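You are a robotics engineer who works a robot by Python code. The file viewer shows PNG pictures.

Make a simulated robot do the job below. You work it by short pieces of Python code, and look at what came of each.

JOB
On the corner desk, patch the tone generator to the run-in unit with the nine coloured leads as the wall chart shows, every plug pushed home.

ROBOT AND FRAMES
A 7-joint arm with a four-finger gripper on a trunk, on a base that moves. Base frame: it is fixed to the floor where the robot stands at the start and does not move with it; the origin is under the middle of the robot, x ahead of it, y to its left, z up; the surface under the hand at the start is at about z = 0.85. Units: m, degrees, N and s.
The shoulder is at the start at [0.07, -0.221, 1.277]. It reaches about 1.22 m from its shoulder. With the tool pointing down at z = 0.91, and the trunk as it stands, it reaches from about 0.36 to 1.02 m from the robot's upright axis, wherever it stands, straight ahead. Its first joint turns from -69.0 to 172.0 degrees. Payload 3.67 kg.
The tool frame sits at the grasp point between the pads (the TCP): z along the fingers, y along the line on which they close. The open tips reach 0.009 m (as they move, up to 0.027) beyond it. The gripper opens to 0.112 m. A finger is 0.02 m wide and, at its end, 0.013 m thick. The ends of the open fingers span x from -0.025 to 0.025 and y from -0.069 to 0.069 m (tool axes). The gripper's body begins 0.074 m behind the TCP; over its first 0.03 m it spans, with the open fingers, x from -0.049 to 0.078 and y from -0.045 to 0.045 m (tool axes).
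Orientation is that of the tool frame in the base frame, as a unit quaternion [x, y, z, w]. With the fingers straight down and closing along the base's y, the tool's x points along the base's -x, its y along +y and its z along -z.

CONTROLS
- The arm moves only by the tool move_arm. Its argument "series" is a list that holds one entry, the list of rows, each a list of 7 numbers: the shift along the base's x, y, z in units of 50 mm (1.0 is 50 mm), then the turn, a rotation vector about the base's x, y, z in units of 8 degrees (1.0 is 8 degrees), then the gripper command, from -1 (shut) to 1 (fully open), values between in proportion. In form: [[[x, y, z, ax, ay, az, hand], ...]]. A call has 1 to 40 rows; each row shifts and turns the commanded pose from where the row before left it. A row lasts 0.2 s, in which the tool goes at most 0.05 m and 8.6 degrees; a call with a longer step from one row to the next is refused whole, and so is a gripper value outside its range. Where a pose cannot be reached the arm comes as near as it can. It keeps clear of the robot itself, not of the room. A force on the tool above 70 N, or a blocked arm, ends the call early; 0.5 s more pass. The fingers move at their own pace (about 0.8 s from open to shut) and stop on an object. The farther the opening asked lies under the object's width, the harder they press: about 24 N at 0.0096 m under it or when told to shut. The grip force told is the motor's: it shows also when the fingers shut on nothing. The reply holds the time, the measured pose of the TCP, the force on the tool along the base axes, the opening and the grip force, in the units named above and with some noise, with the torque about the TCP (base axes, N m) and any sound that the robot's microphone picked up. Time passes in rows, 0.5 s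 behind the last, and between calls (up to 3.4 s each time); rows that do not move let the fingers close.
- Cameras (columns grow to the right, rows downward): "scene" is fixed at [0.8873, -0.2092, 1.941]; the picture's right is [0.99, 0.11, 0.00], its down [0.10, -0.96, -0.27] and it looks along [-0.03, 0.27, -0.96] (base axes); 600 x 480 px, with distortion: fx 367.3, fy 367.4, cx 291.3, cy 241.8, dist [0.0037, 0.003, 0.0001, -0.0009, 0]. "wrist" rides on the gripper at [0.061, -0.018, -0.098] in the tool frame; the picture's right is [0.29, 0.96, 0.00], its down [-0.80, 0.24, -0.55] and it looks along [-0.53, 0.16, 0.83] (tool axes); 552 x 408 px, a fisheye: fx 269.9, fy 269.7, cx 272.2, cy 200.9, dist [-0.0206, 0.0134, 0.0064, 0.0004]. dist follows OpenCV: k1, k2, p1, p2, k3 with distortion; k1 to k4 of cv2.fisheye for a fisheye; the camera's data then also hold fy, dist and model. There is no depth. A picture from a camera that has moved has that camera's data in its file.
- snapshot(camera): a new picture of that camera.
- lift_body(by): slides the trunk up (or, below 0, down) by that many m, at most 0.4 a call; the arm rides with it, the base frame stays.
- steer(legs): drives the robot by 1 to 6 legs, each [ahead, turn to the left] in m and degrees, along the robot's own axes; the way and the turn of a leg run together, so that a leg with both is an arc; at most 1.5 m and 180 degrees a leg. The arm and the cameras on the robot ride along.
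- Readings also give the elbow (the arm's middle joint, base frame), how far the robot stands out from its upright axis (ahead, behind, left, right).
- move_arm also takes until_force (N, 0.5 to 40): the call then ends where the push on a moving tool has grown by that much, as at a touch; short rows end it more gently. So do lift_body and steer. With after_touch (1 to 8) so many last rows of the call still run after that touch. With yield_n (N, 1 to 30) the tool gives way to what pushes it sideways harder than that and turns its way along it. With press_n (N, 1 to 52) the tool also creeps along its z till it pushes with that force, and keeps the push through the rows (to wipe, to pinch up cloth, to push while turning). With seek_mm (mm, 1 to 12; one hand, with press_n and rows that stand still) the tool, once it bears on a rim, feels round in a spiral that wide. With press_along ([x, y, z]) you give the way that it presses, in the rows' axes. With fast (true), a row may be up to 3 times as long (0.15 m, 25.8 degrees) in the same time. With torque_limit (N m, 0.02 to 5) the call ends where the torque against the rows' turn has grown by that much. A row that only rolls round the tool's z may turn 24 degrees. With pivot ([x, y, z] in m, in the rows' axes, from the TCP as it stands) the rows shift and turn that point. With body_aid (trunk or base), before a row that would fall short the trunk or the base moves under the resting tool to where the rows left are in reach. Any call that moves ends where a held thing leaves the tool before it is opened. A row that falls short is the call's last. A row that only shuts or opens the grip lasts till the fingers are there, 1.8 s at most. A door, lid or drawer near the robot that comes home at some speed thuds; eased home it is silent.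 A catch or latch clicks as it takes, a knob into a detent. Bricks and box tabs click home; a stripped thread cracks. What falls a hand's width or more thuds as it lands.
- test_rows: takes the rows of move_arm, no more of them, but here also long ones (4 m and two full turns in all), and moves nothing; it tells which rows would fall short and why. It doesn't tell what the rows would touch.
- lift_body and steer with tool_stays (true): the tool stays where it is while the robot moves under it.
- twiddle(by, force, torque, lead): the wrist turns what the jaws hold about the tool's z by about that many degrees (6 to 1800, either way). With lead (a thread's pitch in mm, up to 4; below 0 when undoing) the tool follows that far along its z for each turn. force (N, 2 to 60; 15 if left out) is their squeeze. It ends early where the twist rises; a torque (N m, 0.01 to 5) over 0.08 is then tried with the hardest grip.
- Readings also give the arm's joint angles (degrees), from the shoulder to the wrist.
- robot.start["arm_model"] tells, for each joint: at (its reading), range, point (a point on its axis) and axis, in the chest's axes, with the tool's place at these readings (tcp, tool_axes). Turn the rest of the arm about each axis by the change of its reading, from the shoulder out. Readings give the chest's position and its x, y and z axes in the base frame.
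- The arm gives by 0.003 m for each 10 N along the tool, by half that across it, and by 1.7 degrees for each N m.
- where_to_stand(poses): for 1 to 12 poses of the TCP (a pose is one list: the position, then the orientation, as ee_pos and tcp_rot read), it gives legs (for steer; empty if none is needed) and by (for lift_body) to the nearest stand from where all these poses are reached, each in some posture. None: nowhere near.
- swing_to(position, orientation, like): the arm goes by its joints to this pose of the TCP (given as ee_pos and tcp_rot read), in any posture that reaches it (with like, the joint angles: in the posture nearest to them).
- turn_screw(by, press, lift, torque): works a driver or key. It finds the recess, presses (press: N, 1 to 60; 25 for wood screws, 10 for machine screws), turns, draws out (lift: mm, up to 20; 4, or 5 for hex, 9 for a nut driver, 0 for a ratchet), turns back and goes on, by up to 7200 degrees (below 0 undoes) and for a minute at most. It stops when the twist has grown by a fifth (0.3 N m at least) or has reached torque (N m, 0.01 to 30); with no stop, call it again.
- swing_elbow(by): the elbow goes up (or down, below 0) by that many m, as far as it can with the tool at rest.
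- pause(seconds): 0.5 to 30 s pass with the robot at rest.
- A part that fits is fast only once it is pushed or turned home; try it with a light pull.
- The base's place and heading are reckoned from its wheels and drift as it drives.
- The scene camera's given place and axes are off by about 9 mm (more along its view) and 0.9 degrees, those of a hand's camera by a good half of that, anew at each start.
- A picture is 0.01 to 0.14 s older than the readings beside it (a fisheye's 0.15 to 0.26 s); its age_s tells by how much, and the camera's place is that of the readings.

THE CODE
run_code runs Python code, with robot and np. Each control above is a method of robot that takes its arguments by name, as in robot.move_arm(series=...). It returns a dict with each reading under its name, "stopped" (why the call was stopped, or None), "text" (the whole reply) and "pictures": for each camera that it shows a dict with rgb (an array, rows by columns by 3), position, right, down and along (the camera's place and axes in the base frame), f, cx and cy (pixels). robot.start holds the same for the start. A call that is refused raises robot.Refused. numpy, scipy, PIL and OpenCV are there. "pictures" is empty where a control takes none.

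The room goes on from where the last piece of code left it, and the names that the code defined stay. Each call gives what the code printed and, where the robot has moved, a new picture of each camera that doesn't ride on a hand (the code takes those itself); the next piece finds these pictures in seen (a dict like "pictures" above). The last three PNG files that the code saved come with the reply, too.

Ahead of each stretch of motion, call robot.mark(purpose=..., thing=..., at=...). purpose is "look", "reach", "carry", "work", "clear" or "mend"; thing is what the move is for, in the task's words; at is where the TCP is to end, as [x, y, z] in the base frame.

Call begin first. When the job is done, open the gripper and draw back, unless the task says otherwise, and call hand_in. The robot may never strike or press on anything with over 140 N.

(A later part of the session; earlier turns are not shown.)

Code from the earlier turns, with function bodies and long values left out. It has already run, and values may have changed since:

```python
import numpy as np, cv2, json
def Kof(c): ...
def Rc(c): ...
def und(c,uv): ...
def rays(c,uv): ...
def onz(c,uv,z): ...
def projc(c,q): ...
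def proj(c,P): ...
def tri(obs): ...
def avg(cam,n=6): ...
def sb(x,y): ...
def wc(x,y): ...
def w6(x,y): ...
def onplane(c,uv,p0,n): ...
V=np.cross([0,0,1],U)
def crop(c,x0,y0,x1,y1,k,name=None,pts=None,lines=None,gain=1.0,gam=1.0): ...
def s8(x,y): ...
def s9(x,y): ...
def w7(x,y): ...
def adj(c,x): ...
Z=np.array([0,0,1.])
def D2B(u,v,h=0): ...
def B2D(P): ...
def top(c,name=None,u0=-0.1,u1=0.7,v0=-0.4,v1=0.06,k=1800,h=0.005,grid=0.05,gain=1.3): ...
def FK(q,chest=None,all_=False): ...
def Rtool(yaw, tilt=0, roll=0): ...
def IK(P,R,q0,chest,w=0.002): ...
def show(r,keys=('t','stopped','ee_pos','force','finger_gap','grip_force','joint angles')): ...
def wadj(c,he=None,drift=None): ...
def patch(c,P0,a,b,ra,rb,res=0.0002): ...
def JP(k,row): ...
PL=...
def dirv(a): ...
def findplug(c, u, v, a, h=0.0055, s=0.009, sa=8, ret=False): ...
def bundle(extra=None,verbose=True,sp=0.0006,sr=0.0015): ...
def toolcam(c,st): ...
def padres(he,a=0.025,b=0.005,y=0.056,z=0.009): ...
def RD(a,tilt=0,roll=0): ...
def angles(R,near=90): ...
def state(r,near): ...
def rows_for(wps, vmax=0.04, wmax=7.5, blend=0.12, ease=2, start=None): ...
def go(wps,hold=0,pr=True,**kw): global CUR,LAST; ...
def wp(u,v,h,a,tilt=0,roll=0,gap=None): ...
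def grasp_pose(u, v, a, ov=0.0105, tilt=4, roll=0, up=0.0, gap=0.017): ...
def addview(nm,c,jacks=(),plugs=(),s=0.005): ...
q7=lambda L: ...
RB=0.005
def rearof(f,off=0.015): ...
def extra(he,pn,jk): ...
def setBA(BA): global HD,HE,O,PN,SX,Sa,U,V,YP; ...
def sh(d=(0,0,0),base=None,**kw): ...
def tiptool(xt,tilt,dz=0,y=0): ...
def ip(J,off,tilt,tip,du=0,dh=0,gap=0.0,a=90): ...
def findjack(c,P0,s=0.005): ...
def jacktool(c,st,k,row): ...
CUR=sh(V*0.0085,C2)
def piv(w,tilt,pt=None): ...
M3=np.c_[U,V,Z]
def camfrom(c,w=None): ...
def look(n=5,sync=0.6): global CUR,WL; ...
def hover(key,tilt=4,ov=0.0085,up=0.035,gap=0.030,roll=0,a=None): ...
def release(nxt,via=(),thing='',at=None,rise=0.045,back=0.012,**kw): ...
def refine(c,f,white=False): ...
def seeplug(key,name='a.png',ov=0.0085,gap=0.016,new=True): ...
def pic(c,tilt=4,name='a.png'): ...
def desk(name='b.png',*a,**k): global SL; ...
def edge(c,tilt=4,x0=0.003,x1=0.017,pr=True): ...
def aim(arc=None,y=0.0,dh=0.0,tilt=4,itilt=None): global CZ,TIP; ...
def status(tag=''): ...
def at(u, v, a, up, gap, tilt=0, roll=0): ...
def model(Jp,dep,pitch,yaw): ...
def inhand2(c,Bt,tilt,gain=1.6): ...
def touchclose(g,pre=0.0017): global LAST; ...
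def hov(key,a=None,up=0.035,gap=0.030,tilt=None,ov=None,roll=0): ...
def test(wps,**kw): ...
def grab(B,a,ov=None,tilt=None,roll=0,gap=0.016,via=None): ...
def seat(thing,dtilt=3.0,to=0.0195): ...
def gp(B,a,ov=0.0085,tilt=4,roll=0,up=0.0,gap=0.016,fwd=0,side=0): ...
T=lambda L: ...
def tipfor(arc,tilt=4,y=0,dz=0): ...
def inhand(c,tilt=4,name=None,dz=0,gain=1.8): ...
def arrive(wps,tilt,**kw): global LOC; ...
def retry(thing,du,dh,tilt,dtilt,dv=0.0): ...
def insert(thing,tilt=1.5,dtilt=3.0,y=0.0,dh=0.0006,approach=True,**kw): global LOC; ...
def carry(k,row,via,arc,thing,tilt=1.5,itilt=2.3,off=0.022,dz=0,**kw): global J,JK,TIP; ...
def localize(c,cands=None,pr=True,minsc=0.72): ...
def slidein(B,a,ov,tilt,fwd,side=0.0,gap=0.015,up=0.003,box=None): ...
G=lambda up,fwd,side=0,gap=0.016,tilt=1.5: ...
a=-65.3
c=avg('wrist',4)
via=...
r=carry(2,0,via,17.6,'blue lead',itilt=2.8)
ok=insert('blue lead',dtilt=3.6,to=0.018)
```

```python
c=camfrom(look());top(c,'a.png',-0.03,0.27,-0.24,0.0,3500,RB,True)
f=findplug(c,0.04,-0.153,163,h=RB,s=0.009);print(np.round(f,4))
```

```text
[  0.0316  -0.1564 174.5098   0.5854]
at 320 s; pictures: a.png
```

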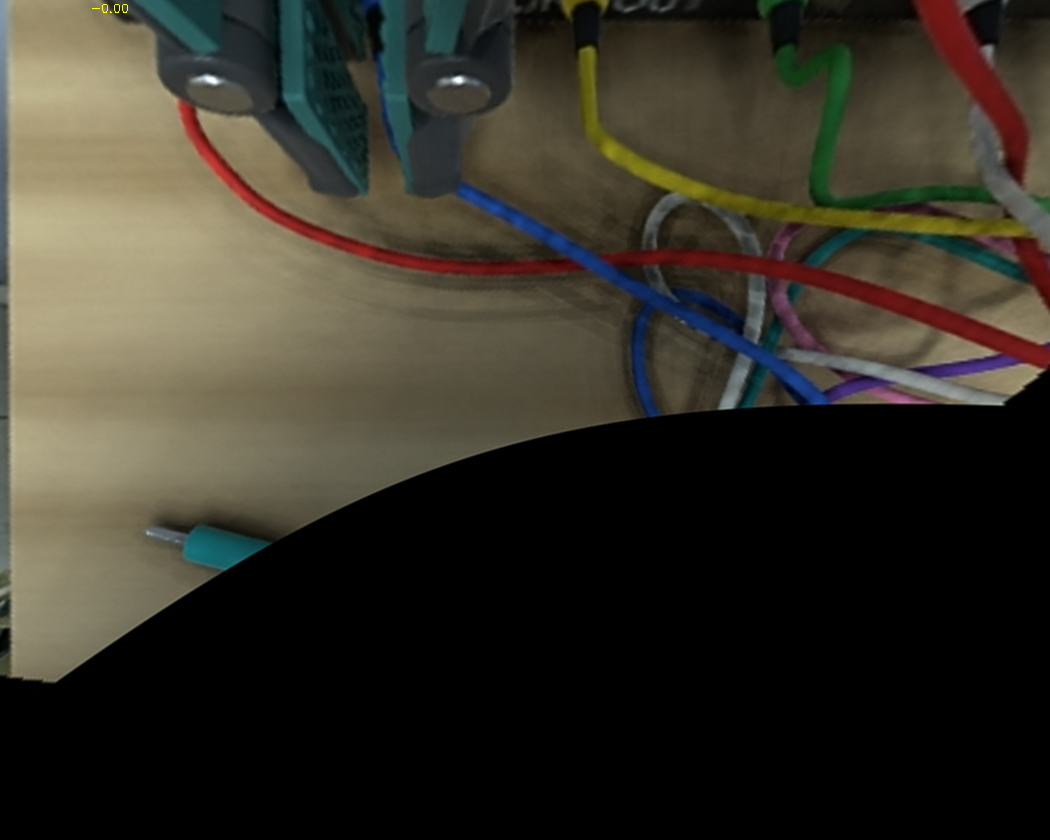

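```python
PL['teal']=(0.0363,-0.1577,166.5)
h=hov('teal',tilt=-1,ov=0.0145)
via=[wp(0.078,-0.115,0.115,110,1.5,0,0.022)]
print(test([sh(Z*0.045-V*0.016)]+via+[h]))
r=release(h,via,('blue lead','teal lead'),rise=0.045,back=0.016,vmax=0.035,hold=2)
B,a=seeplug('teal',ov=0.0145)
```

```text
every row is in reach
t 324.1 stop None uvh [ 0.0597 -0.1649  0.0631] err [ 0.6 -1.7  1.  -0.3 -0.1 -0.4] F [-0.2  0.4 -0.3] T [-0.   -0.01  0.  ] gap 0.0298 0.0 q [116   1  47 117 -81 -43 -37] {'mean force': [0.29, -0.19, 0.07], "joints allow a turn about the tool's z of": [180.0, -130.0]}
teal B [ 0.0525 -0.1608] a 167.1 sleeve 9.8 expected [ 0.0492 -0.1608] 166.5
at 324 s; pictures: scene, a.png
```

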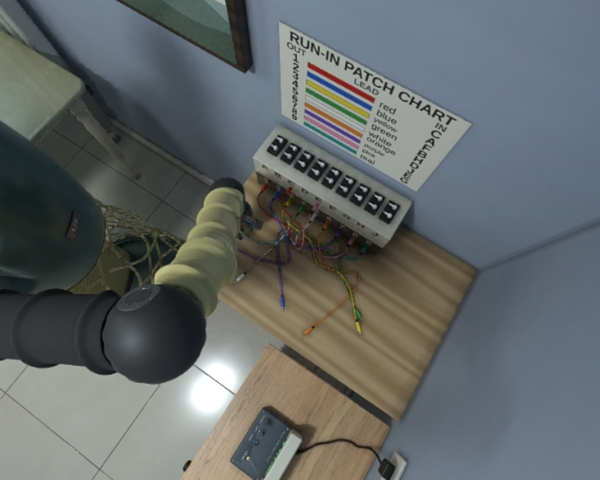

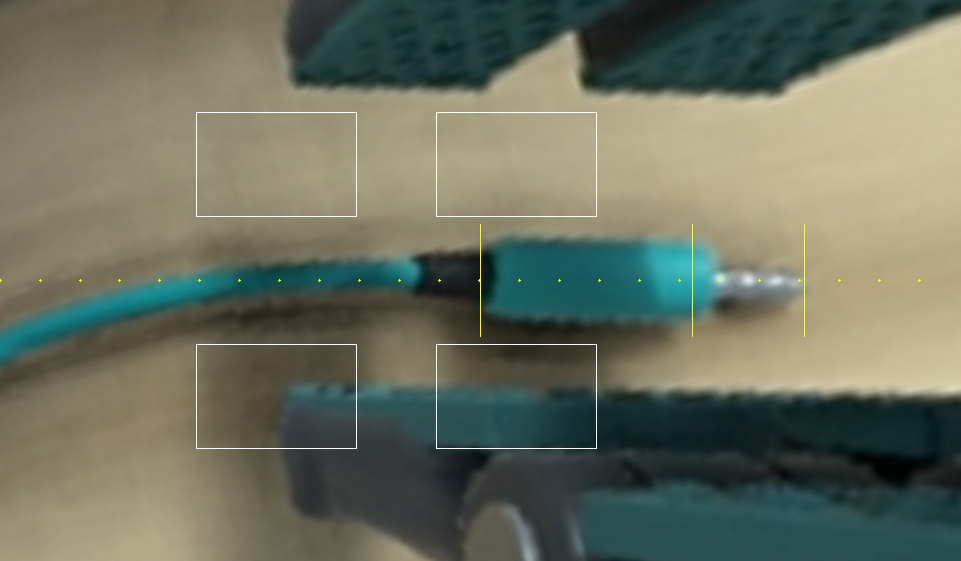

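```python
B=B+dirv(a)@M3[:,:2]*0.0008
robot.mark(purpose='reach',thing='teal lead',at=gp(B,a,0.0145,-1)[:3].tolist())
ok=grab(B,a,ov=0.0145,tilt=-1);print(ok)
desk('b.png',-0.04,0.56,-0.38,0.05,1900)
```

```text
touch dz 1.1 F [-0.5, -0.4, 0.3]
gap 0.0097 23.8 F [-0.7, -1.27, 4.42] z 0.8771
True
at 327 s; pictures: scene, c.png, b.png
```

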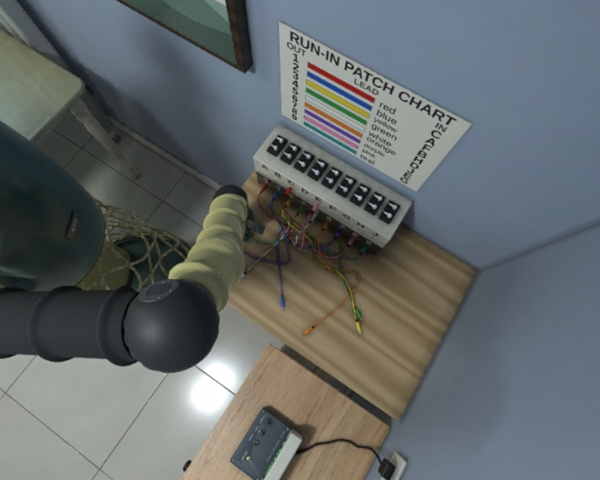

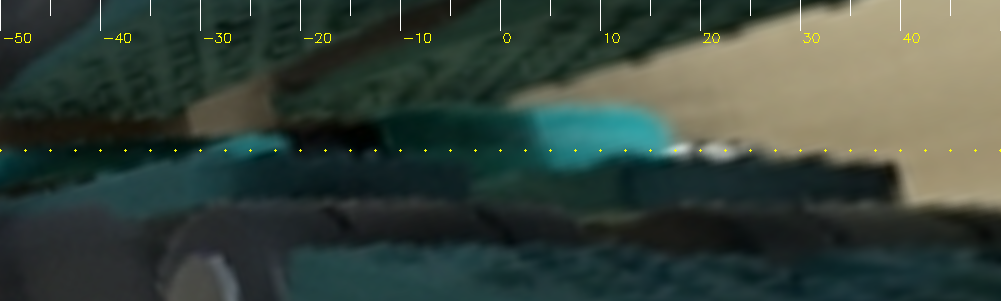

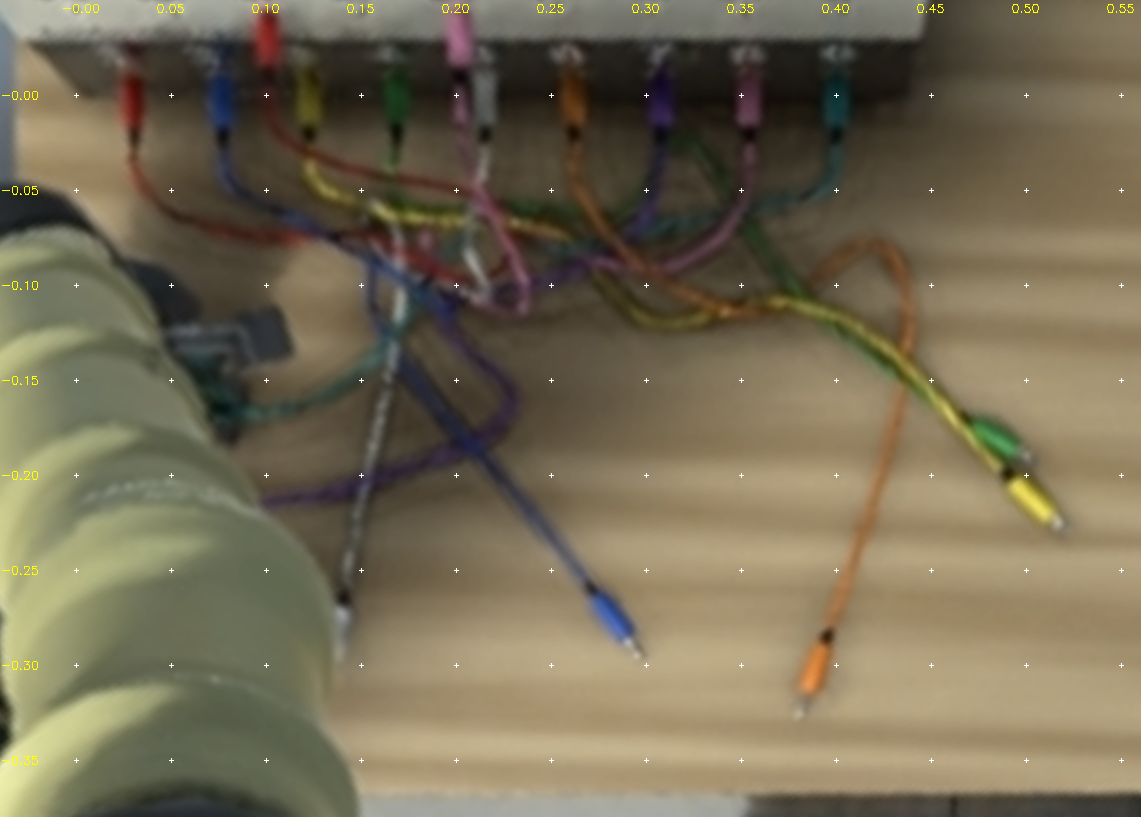

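```python
GRIPPT=tiptool(-0.008,-1)
via=[wp(0.09,-0.172,0.115,150,-1),wp(0.19,-0.165,0.155,115,-1),wp(0.29,-0.12,0.158,93,-0.7)]
print(test([sh(Z*0.028)]+via))
r=carry(7,1,via,17.0,'teal lead',tilt=-1,itilt=-0.5,vmax=0.024)
desk('b.png',-0.04,0.56,-0.38,0.05,1900)
```

```text
every row is in reach
t 331.5 stop None uvh [ 0.3098 -0.0757  0.1444] err [-0.2  0.6 -1.1 -0.1 -0.  -0.6] F [-0.7  0.2  0.3] T [-0.02 -0.    0.  ] gap 0.0097 23.8 q [116   4  44  86 -54 -54  -5] {'mean force': [-0.46, -0.16, 0.08], "joints allow a turn about the tool's z of": [180.0, -170.0]}
jacks [(2, 1, 0.93), (7, 1, 0.88), (9, 1, 0.93)] res [-0.1  0.   0.1 -0.  -0.1  0. ] x [-0.      0.0011  0.0005 -0.0003 -0.0008  0.0006]
offset uvh [ 0.6327 22.0442  1.5852] [89.8 -0.6 -0.5]
at 332 s; pictures: scene, a.png, b.png
```

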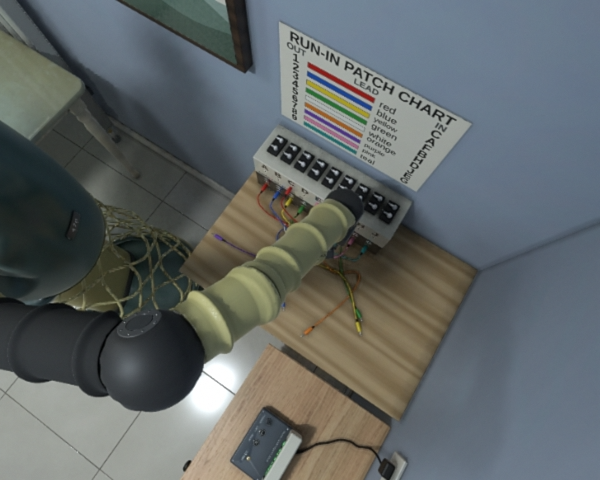

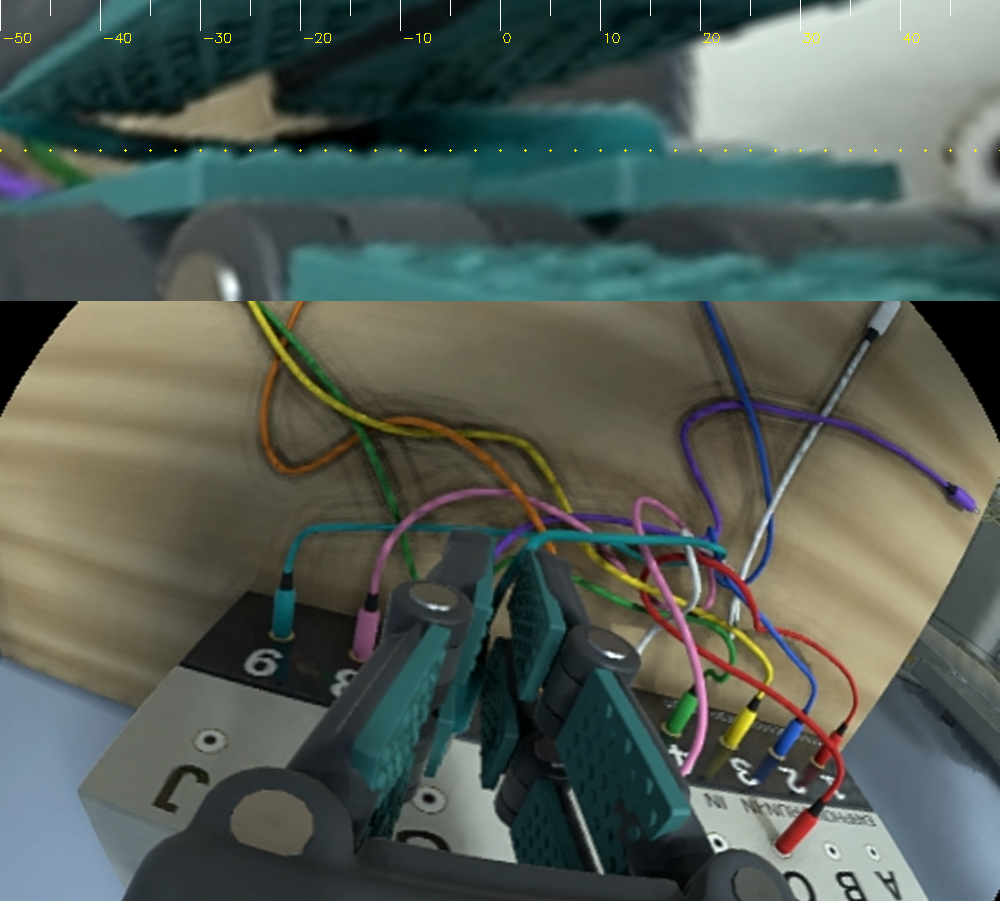

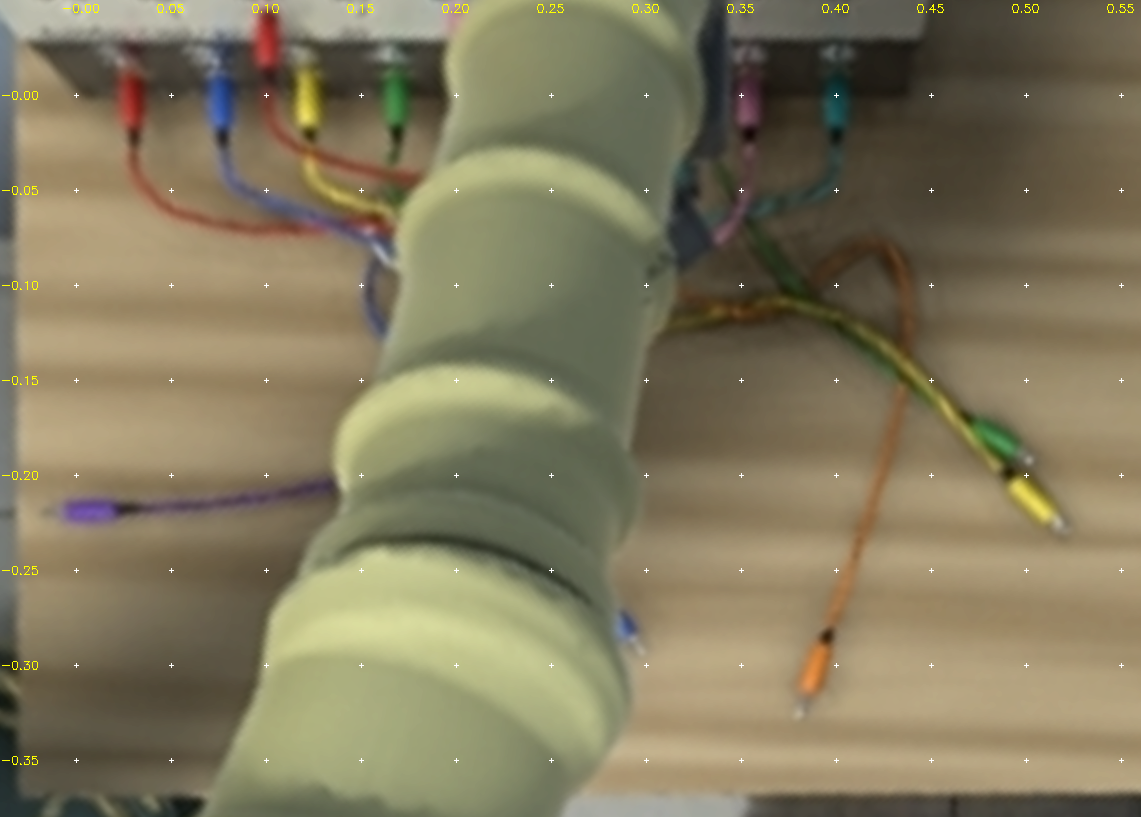

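```python
aim(16.6,y=-0.0006,tilt=-1,dh=0.0009);ok=insert('teal lead',tilt=-1,dtilt=0.6,dh=0.001,to=0.0185);print(ok)
```

```text
second look [-1.1  4.7  0.1] 3
in 6mm F [-1.7 -3.3  0.4] 0.0097
push F [-0.9 -7.7 -0.7] T [-0.27  0.03  0.01] heard snap gap 0.0097
pushed tip-jack [ 0.3 14.4  0.8] 4
pull F [ 0.2  2.8 -2.4] heard None
pulled tip-jack [ 0.2 14.5  1. ] 4
True
at 337 s; pictures: scene, c.png, b.png
```

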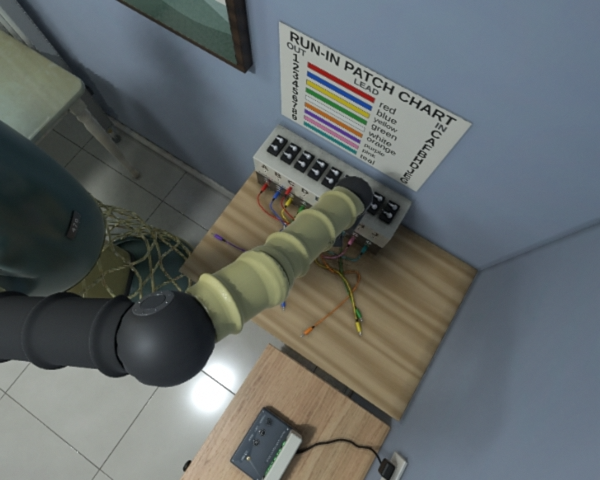

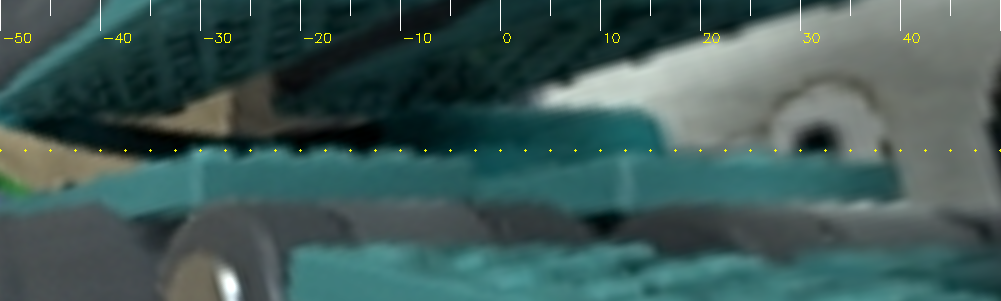

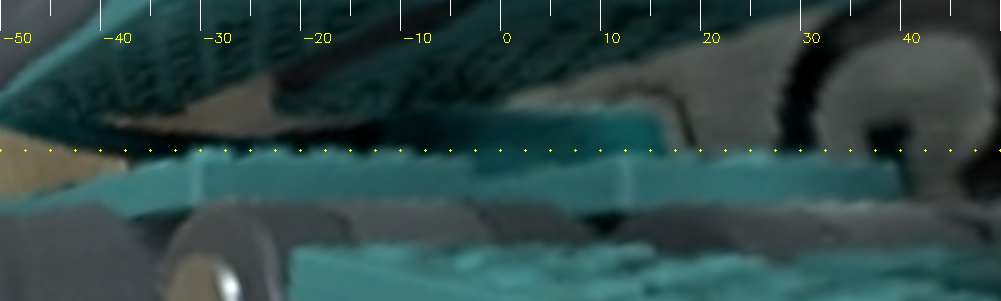

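```python
PL['blue']=(0.282,-0.2747,-55.)
h=hov('blue',tilt=-1,ov=0.0145)
via=[wp(0.31,-0.125,0.18,70,-1,0,0.02),wp(0.28,-0.22,0.13,-25,-1,0,0.025)]
print(test([sh(Z*0.025-V*0.012)]+via+[h]))
r=release(h,via,('teal lead','blue lead'),rise=0.025,back=0.012,vmax=0.04,hold=2)
B,a=seeplug('blue',ov=0.0145)
desk('b.png',-0.04,0.56,-0.38,0.05,1900)
```

```text
every row is in reach
t 343.6 stop None uvh [ 0.2686 -0.2571  0.062 ] err [ 0.1 -1.6 -0.1 -0.1  0.2 -0.4] F [-0.9  0.7 -0.3] T [-0.02 -0.02 -0.03] gap 0.0292 0.0 q [129  -8  12 109 -12 -20 107] {'mean force': [-0.03, 0.26, 0.03], "joints allow a turn about the tool's z of": [80.0, -320.0]}
blue B [ 0.2741 -0.2619] a -53.4 sleeve 10.4 expected [ 0.2744 -0.2638] -55.0
at 344 s; pictures: scene, a.png, b.png
```

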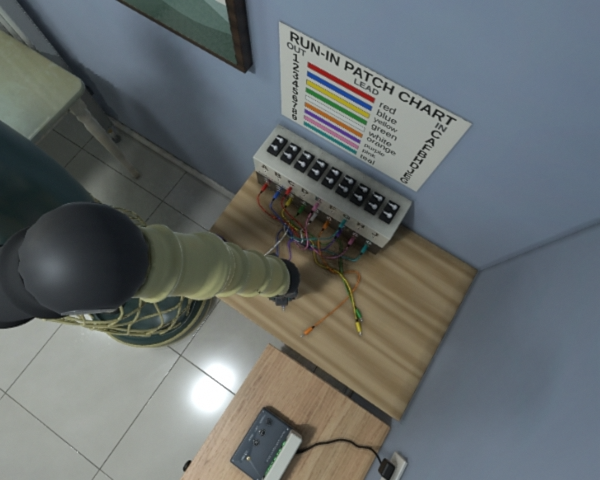

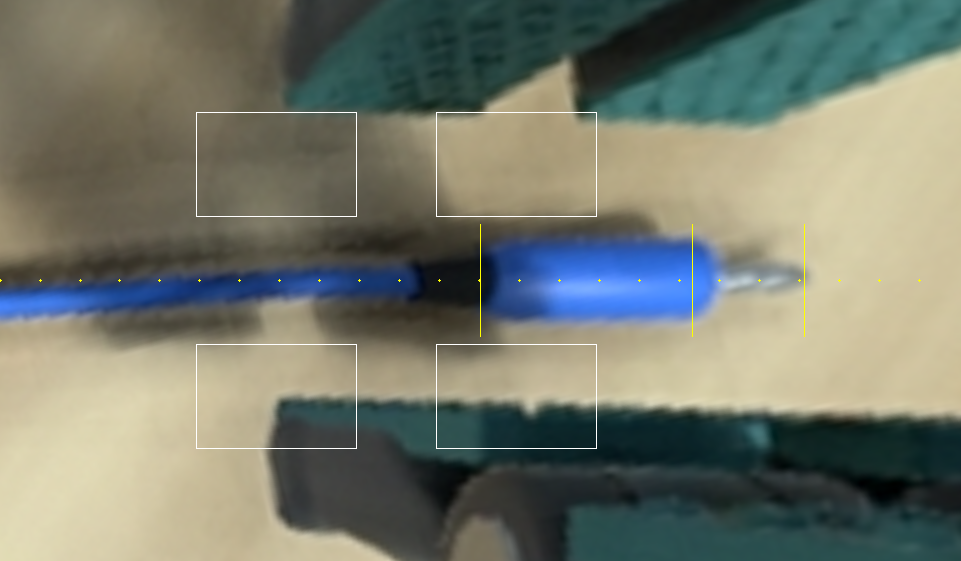

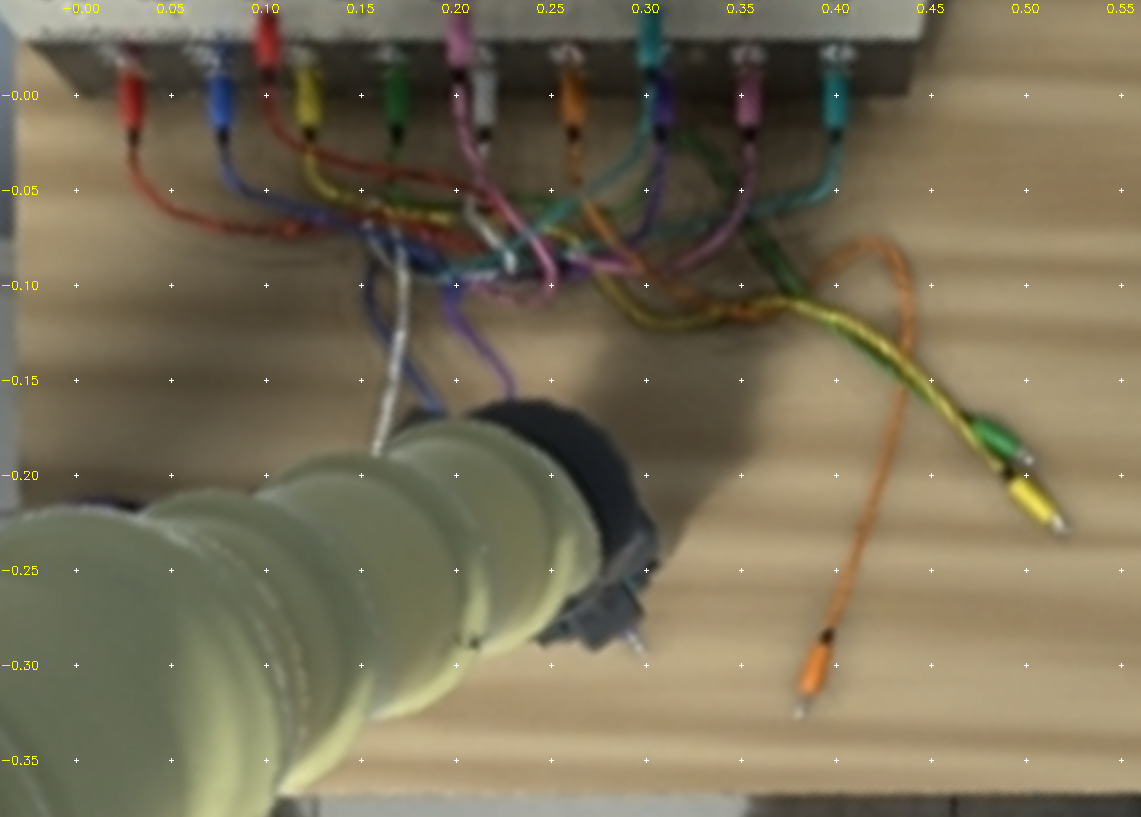

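```python
a=a+0.7;B=B+dirv(a)@M3[:,:2]*0.0012
robot.mark(purpose='reach',thing='blue lead',at=gp(B,a,0.0145,-1)[:3].tolist())
ok=grab(B,a,ov=0.0145,tilt=-1);print(ok)
via=[wp(0.245,-0.22,0.11,-30,-1),wp(0.16,-0.185,0.15,30,-1),wp(0.06,-0.122,0.158,85,-0.7)]
print(test([sh(Z*0.028)]+via+[wp(0.04,-0.038,0.146,90,0)]))
```

```text
touch dz 0.2 F [0.3, 0.4, 1.2]
gap 0.0104 24.4 F [0.05, 0.14, 3.44] z 0.8768
True
every row is in reach
at 347 s; pictures: scene, c.png
```

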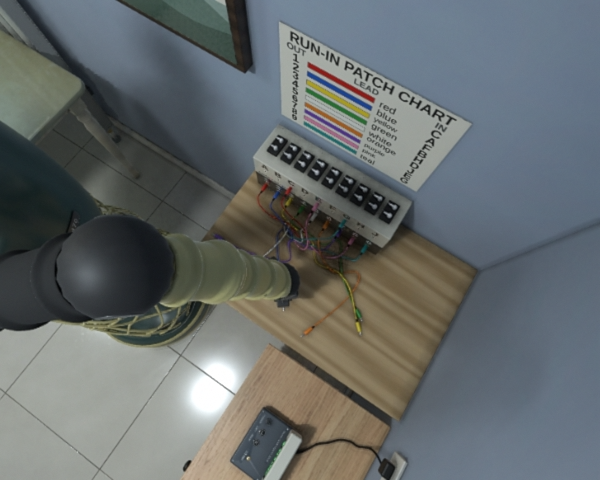

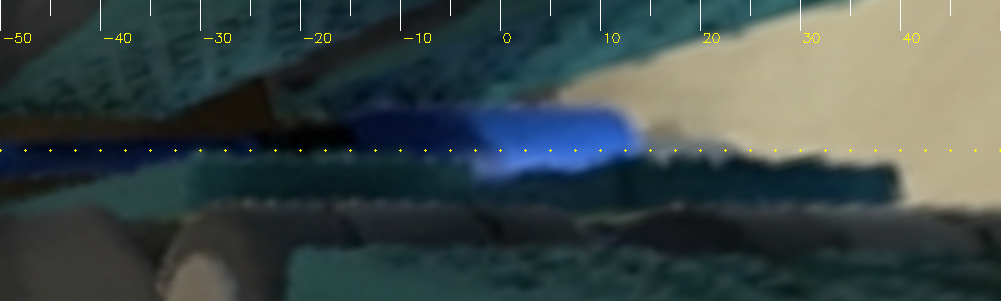

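```python
r=carry(1,1,via,14.0,'blue lead',tilt=-1,itilt=-0.6,vmax=0.026)
desk('b.png',-0.04,0.56,-0.38,0.05,1900)
```

```text
t 352.4 stop None uvh [ 0.042  -0.073   0.1447] err [ 1.9  0.2 -0.9 -0.2 -0.1 -0.1] F [-0.   0.2 -0.4] T [-0.01  0.05 -0.02] gap 0.0104 23.6 q [126  -8  49 108 -56 -43  23] {'mean force': [0.24, 0.07, -0.4], "joints allow a turn about the tool's z of": [70.0, -200.0]}
jacks [(1, 1, 0.92), (4, 1, 0.92)] res [-0.1  0.1  0.1 -0. ] x [-0.0012  0.0012  0.0004 -0.0005 -0.0001  0.0003]
offset uvh [-1.4823 20.955  -0.0686] [89.8 -0.7 -0.2]
at 353 s; pictures: scene, a.png, b.png
```

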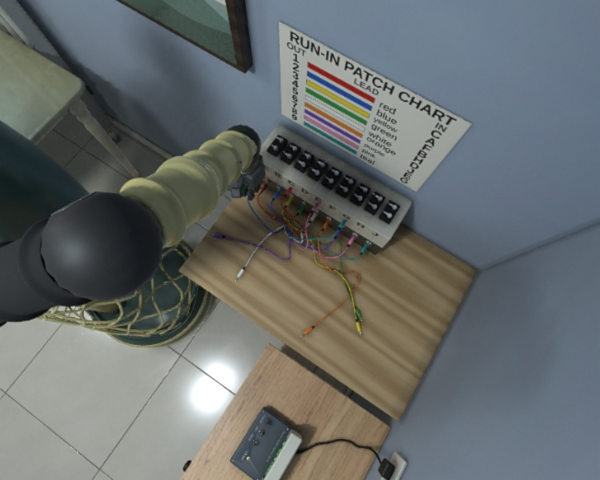

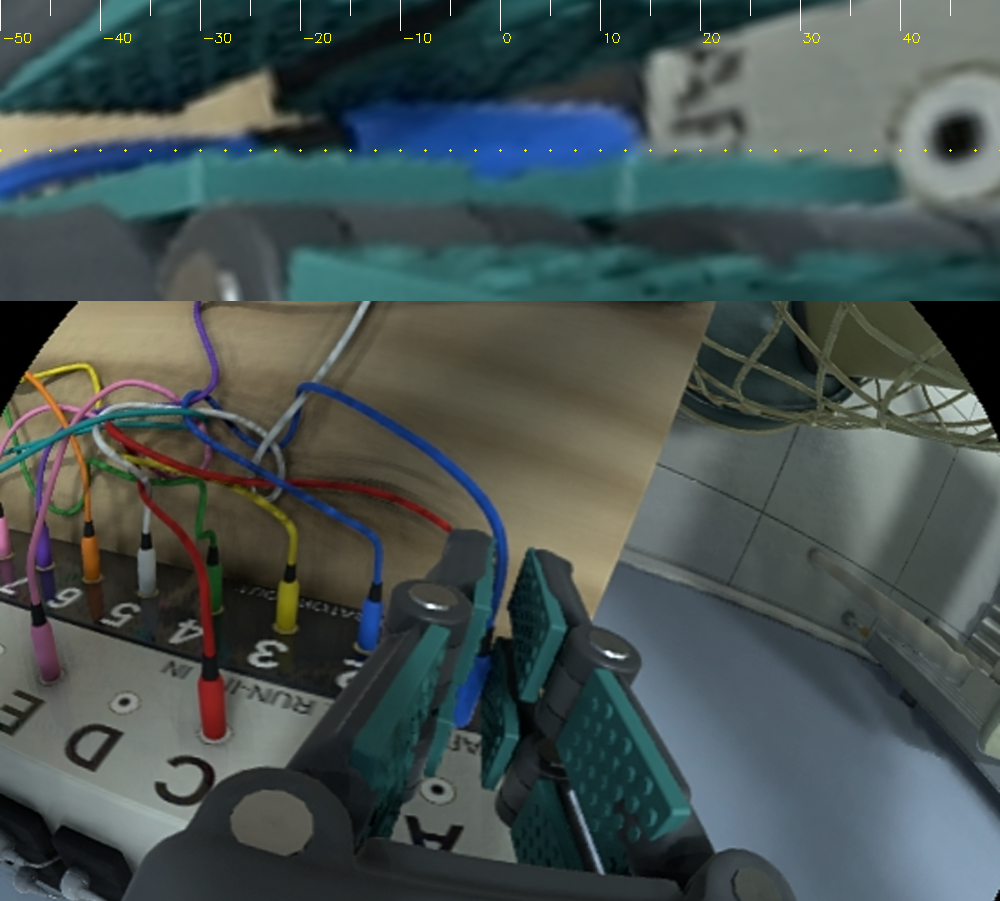

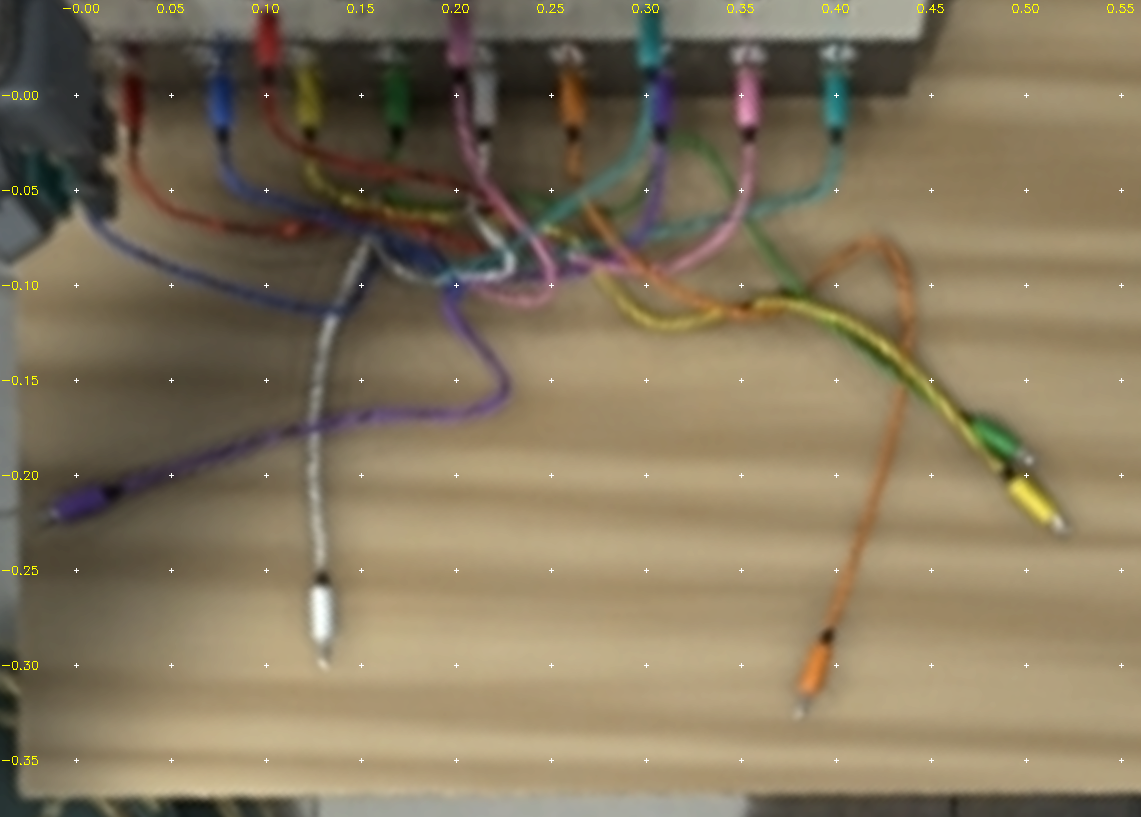

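```python
aim(14.0,y=-0.0005,tilt=-1,dh=0.0007);ok=insert('blue lead',tilt=-1,dtilt=0.6,dh=0.0008,to=0.0188);print(ok)
```

```text
in 6mm F [-0.2 -2.8  0.2] 0.0104
push F [  1.8 -11.7   1.7] T [-0.17 -0.03 -0.05] heard snap gap 0.0104
pushed tip-jack [-0.1 14.8  1. ] 2
pull F [-0.3  4.5 -0.4] heard None
pulled tip-jack [-0.3 14.4  1.7] 2
True
at 359 s; pictures: scene, c.png, b.png
```

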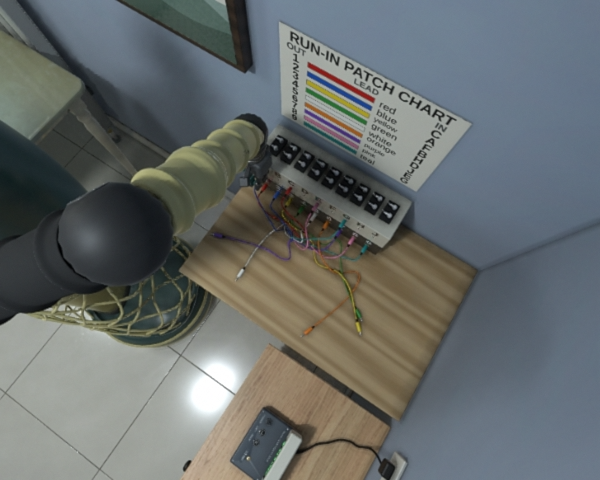

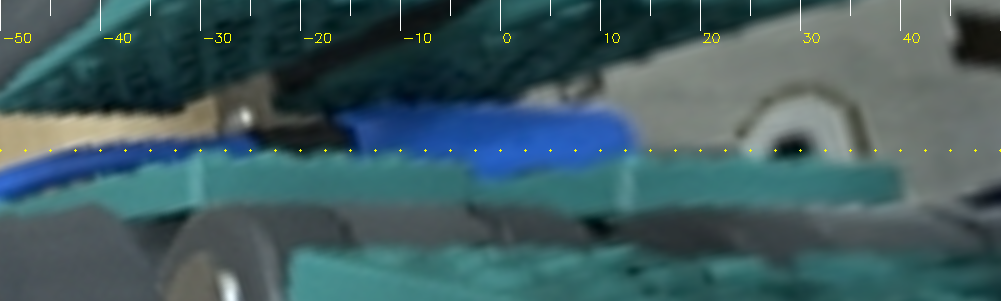

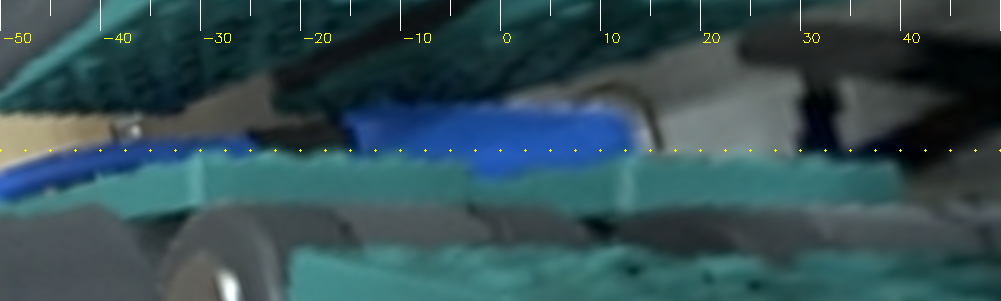

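```python
desk('b.png',-0.06,0.3,-0.38,0.0,2500)
f=findplug(SL,0.003,-0.214,200);print(np.round(f,4));PL['purple']=tuple(float(x) for x in f[:3])
h=hov('purple',tilt=-1,ov=0.0145)
via=[wp(0.04,-0.12,0.175,105,-1,0,0.02),wp(0.03,-0.19,0.12,175,-1,0,0.025)]
print(test([sh(Z*0.025-V*0.012)]+via+[h,sh(-Z*0.035,h)]))
```

```text
[  0.0033  -0.2144 198.7661   0.7778]
every row is in reach
at 359 s; pictures: scene, b.png
```

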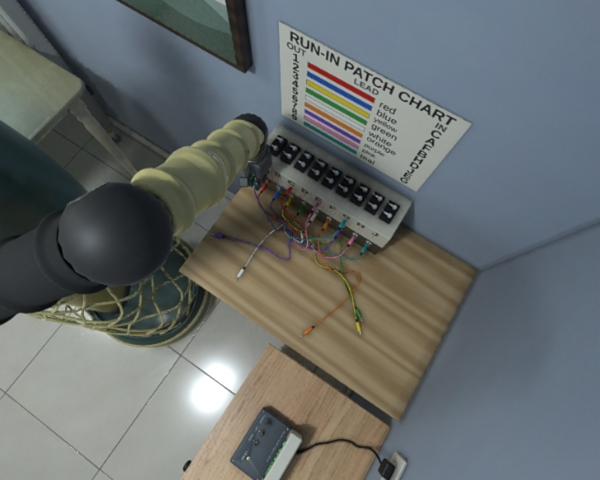

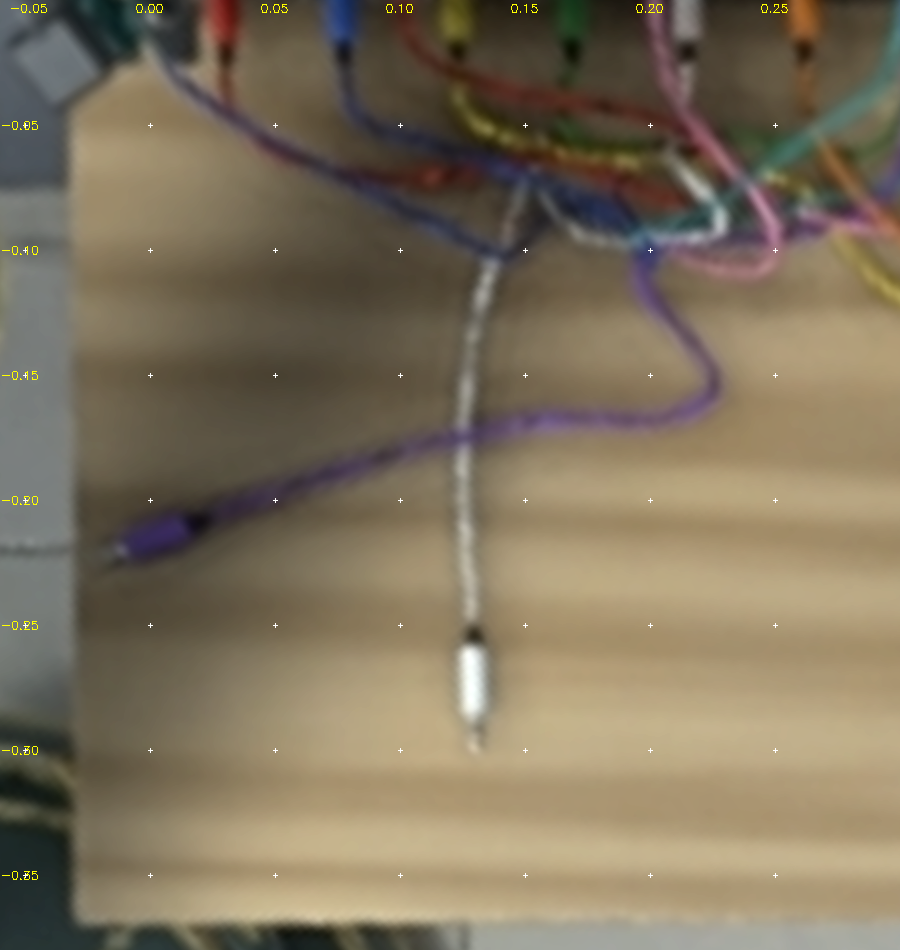

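```python
r=release(h,via,('blue lead','purple lead'),rise=0.025,back=0.012,vmax=0.036,hold=2)
B,a=seeplug('purple',ov=0.0145)
c=camfrom(WL);top(c,'b.png',-0.05,0.17,-0.31,-0.12,4500,RB,True)
```

```text
t 364.3 stop None uvh [ 0.0272 -0.2064  0.0627] err [ 1.8  0.4  0.6 -0.2  0.1 -0.2] F [-0.8  0.7  0.1] T [0.04 0.01 0.01] gap 0.029 0.0 q [116   3  47 124 -89 -43 -61] {'mean force': [0.44, -0.06, 0.09], "joints allow a turn about the tool's z of": [240.0, -110.0]}
purple B [ 0.0159 -0.2084] a 201.1 sleeve 10.2 expected [ 0.0158 -0.2101] 198.8
at 364 s; pictures: scene, a.png, b.png
```

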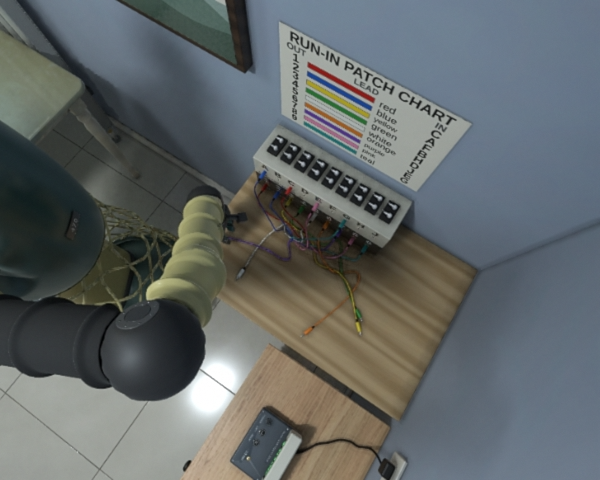

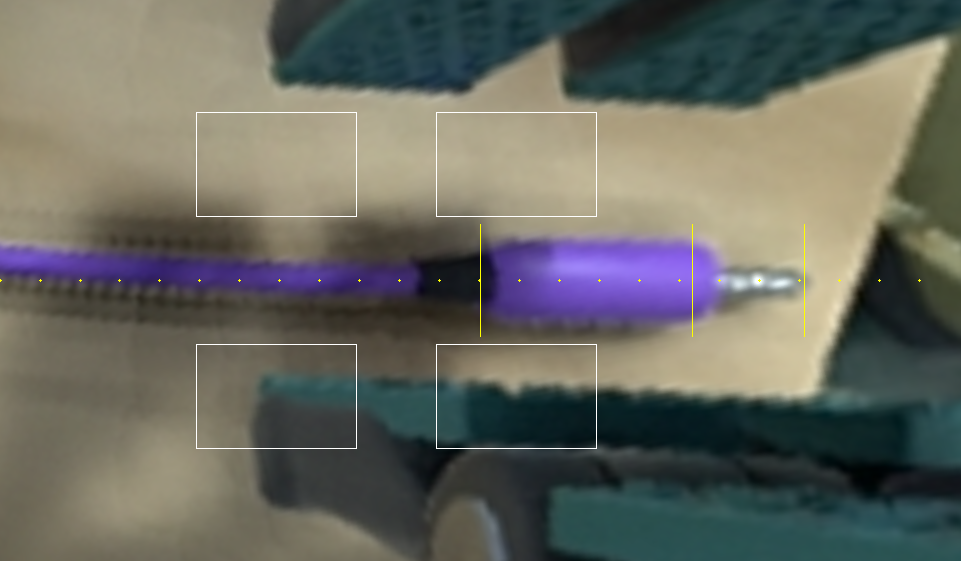

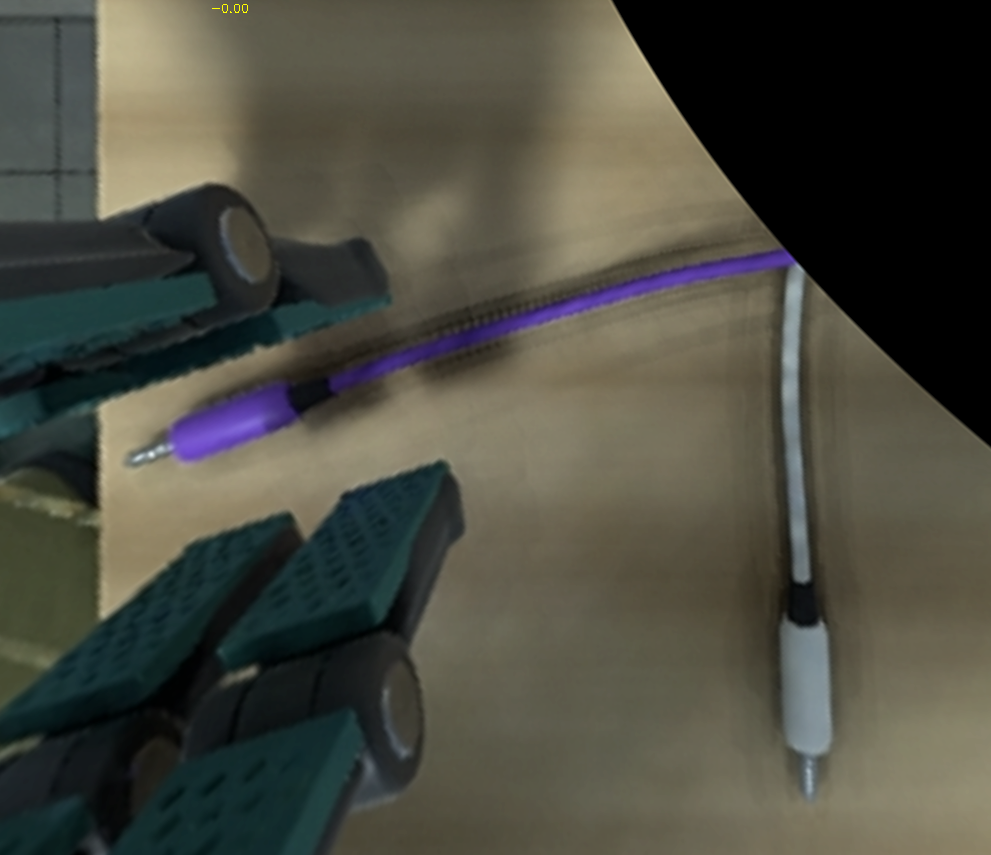

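```python
B=B+dirv(a)@M3[:,:2]*0.001
robot.mark(purpose='reach',thing='purple lead',at=gp(B,a,0.0145,-1)[:3].tolist())
ok=grab(B,a,ov=0.0145,tilt=-1);print(ok)
via=[wp(0.08,-0.215,0.115,175,-1),wp(0.22,-0.205,0.16,130,-1),wp(0.375,-0.125,0.16,93,-0.7)]
print(test([sh(Z*0.028)]+via+[wp(0.40,-0.038,0.146,90,0)]))
```

```text
touch dz 0.2 F [0.2, -0.3, 1.1]
gap 0.0103 23.9 F [0.54, -0.36, 2.52] z 0.8769
True
every row is in reach
at 368 s; pictures: scene, c.png
```

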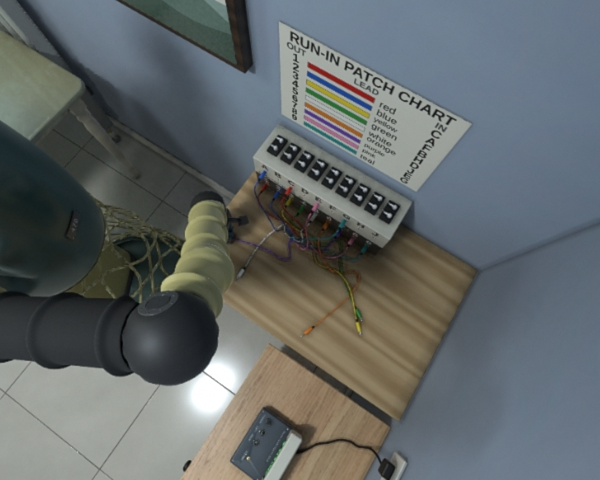

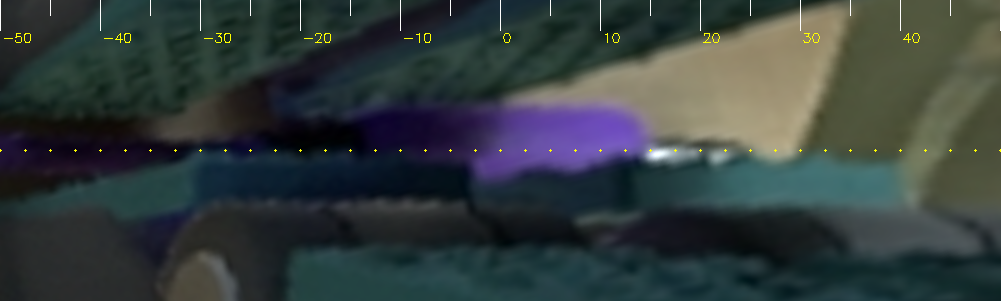

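```python
r=carry(9,1,via,14.5,'purple lead',tilt=-1,itilt=-0.6,vmax=0.028)
desk('b.png',-0.04,0.56,-0.38,0.05,1900)
```

```text
t 372.7 stop None uvh [ 0.4    -0.0746  0.1462] err [ 0.1 -0.8  0.6 -0.3  0.  -0.3] F [-0.3 -1.  -0.6] T [-0.    0.03  0.02] gap 0.0103 23.9 q [112   5  43  74 -51 -59 -15] {'mean force': [0.07, 0.07, -0.5], "joints allow a turn about the tool's z of": [220.0, -160.0]}
jacks [(4, 1, 0.93), (6, 1, 0.89), (9, 1, 0.85)] res [-0.1  0.   0.2  0.2 -0.  -0.2] x [-0.0001 -0.0004 -0.0008 -0.0002  0.0003  0.0019]
offset uvh [-0.5465 24.4766  0.3132] [89.5 -0.6 -0.4]
at 373 s; pictures: scene, a.png, b.png
```

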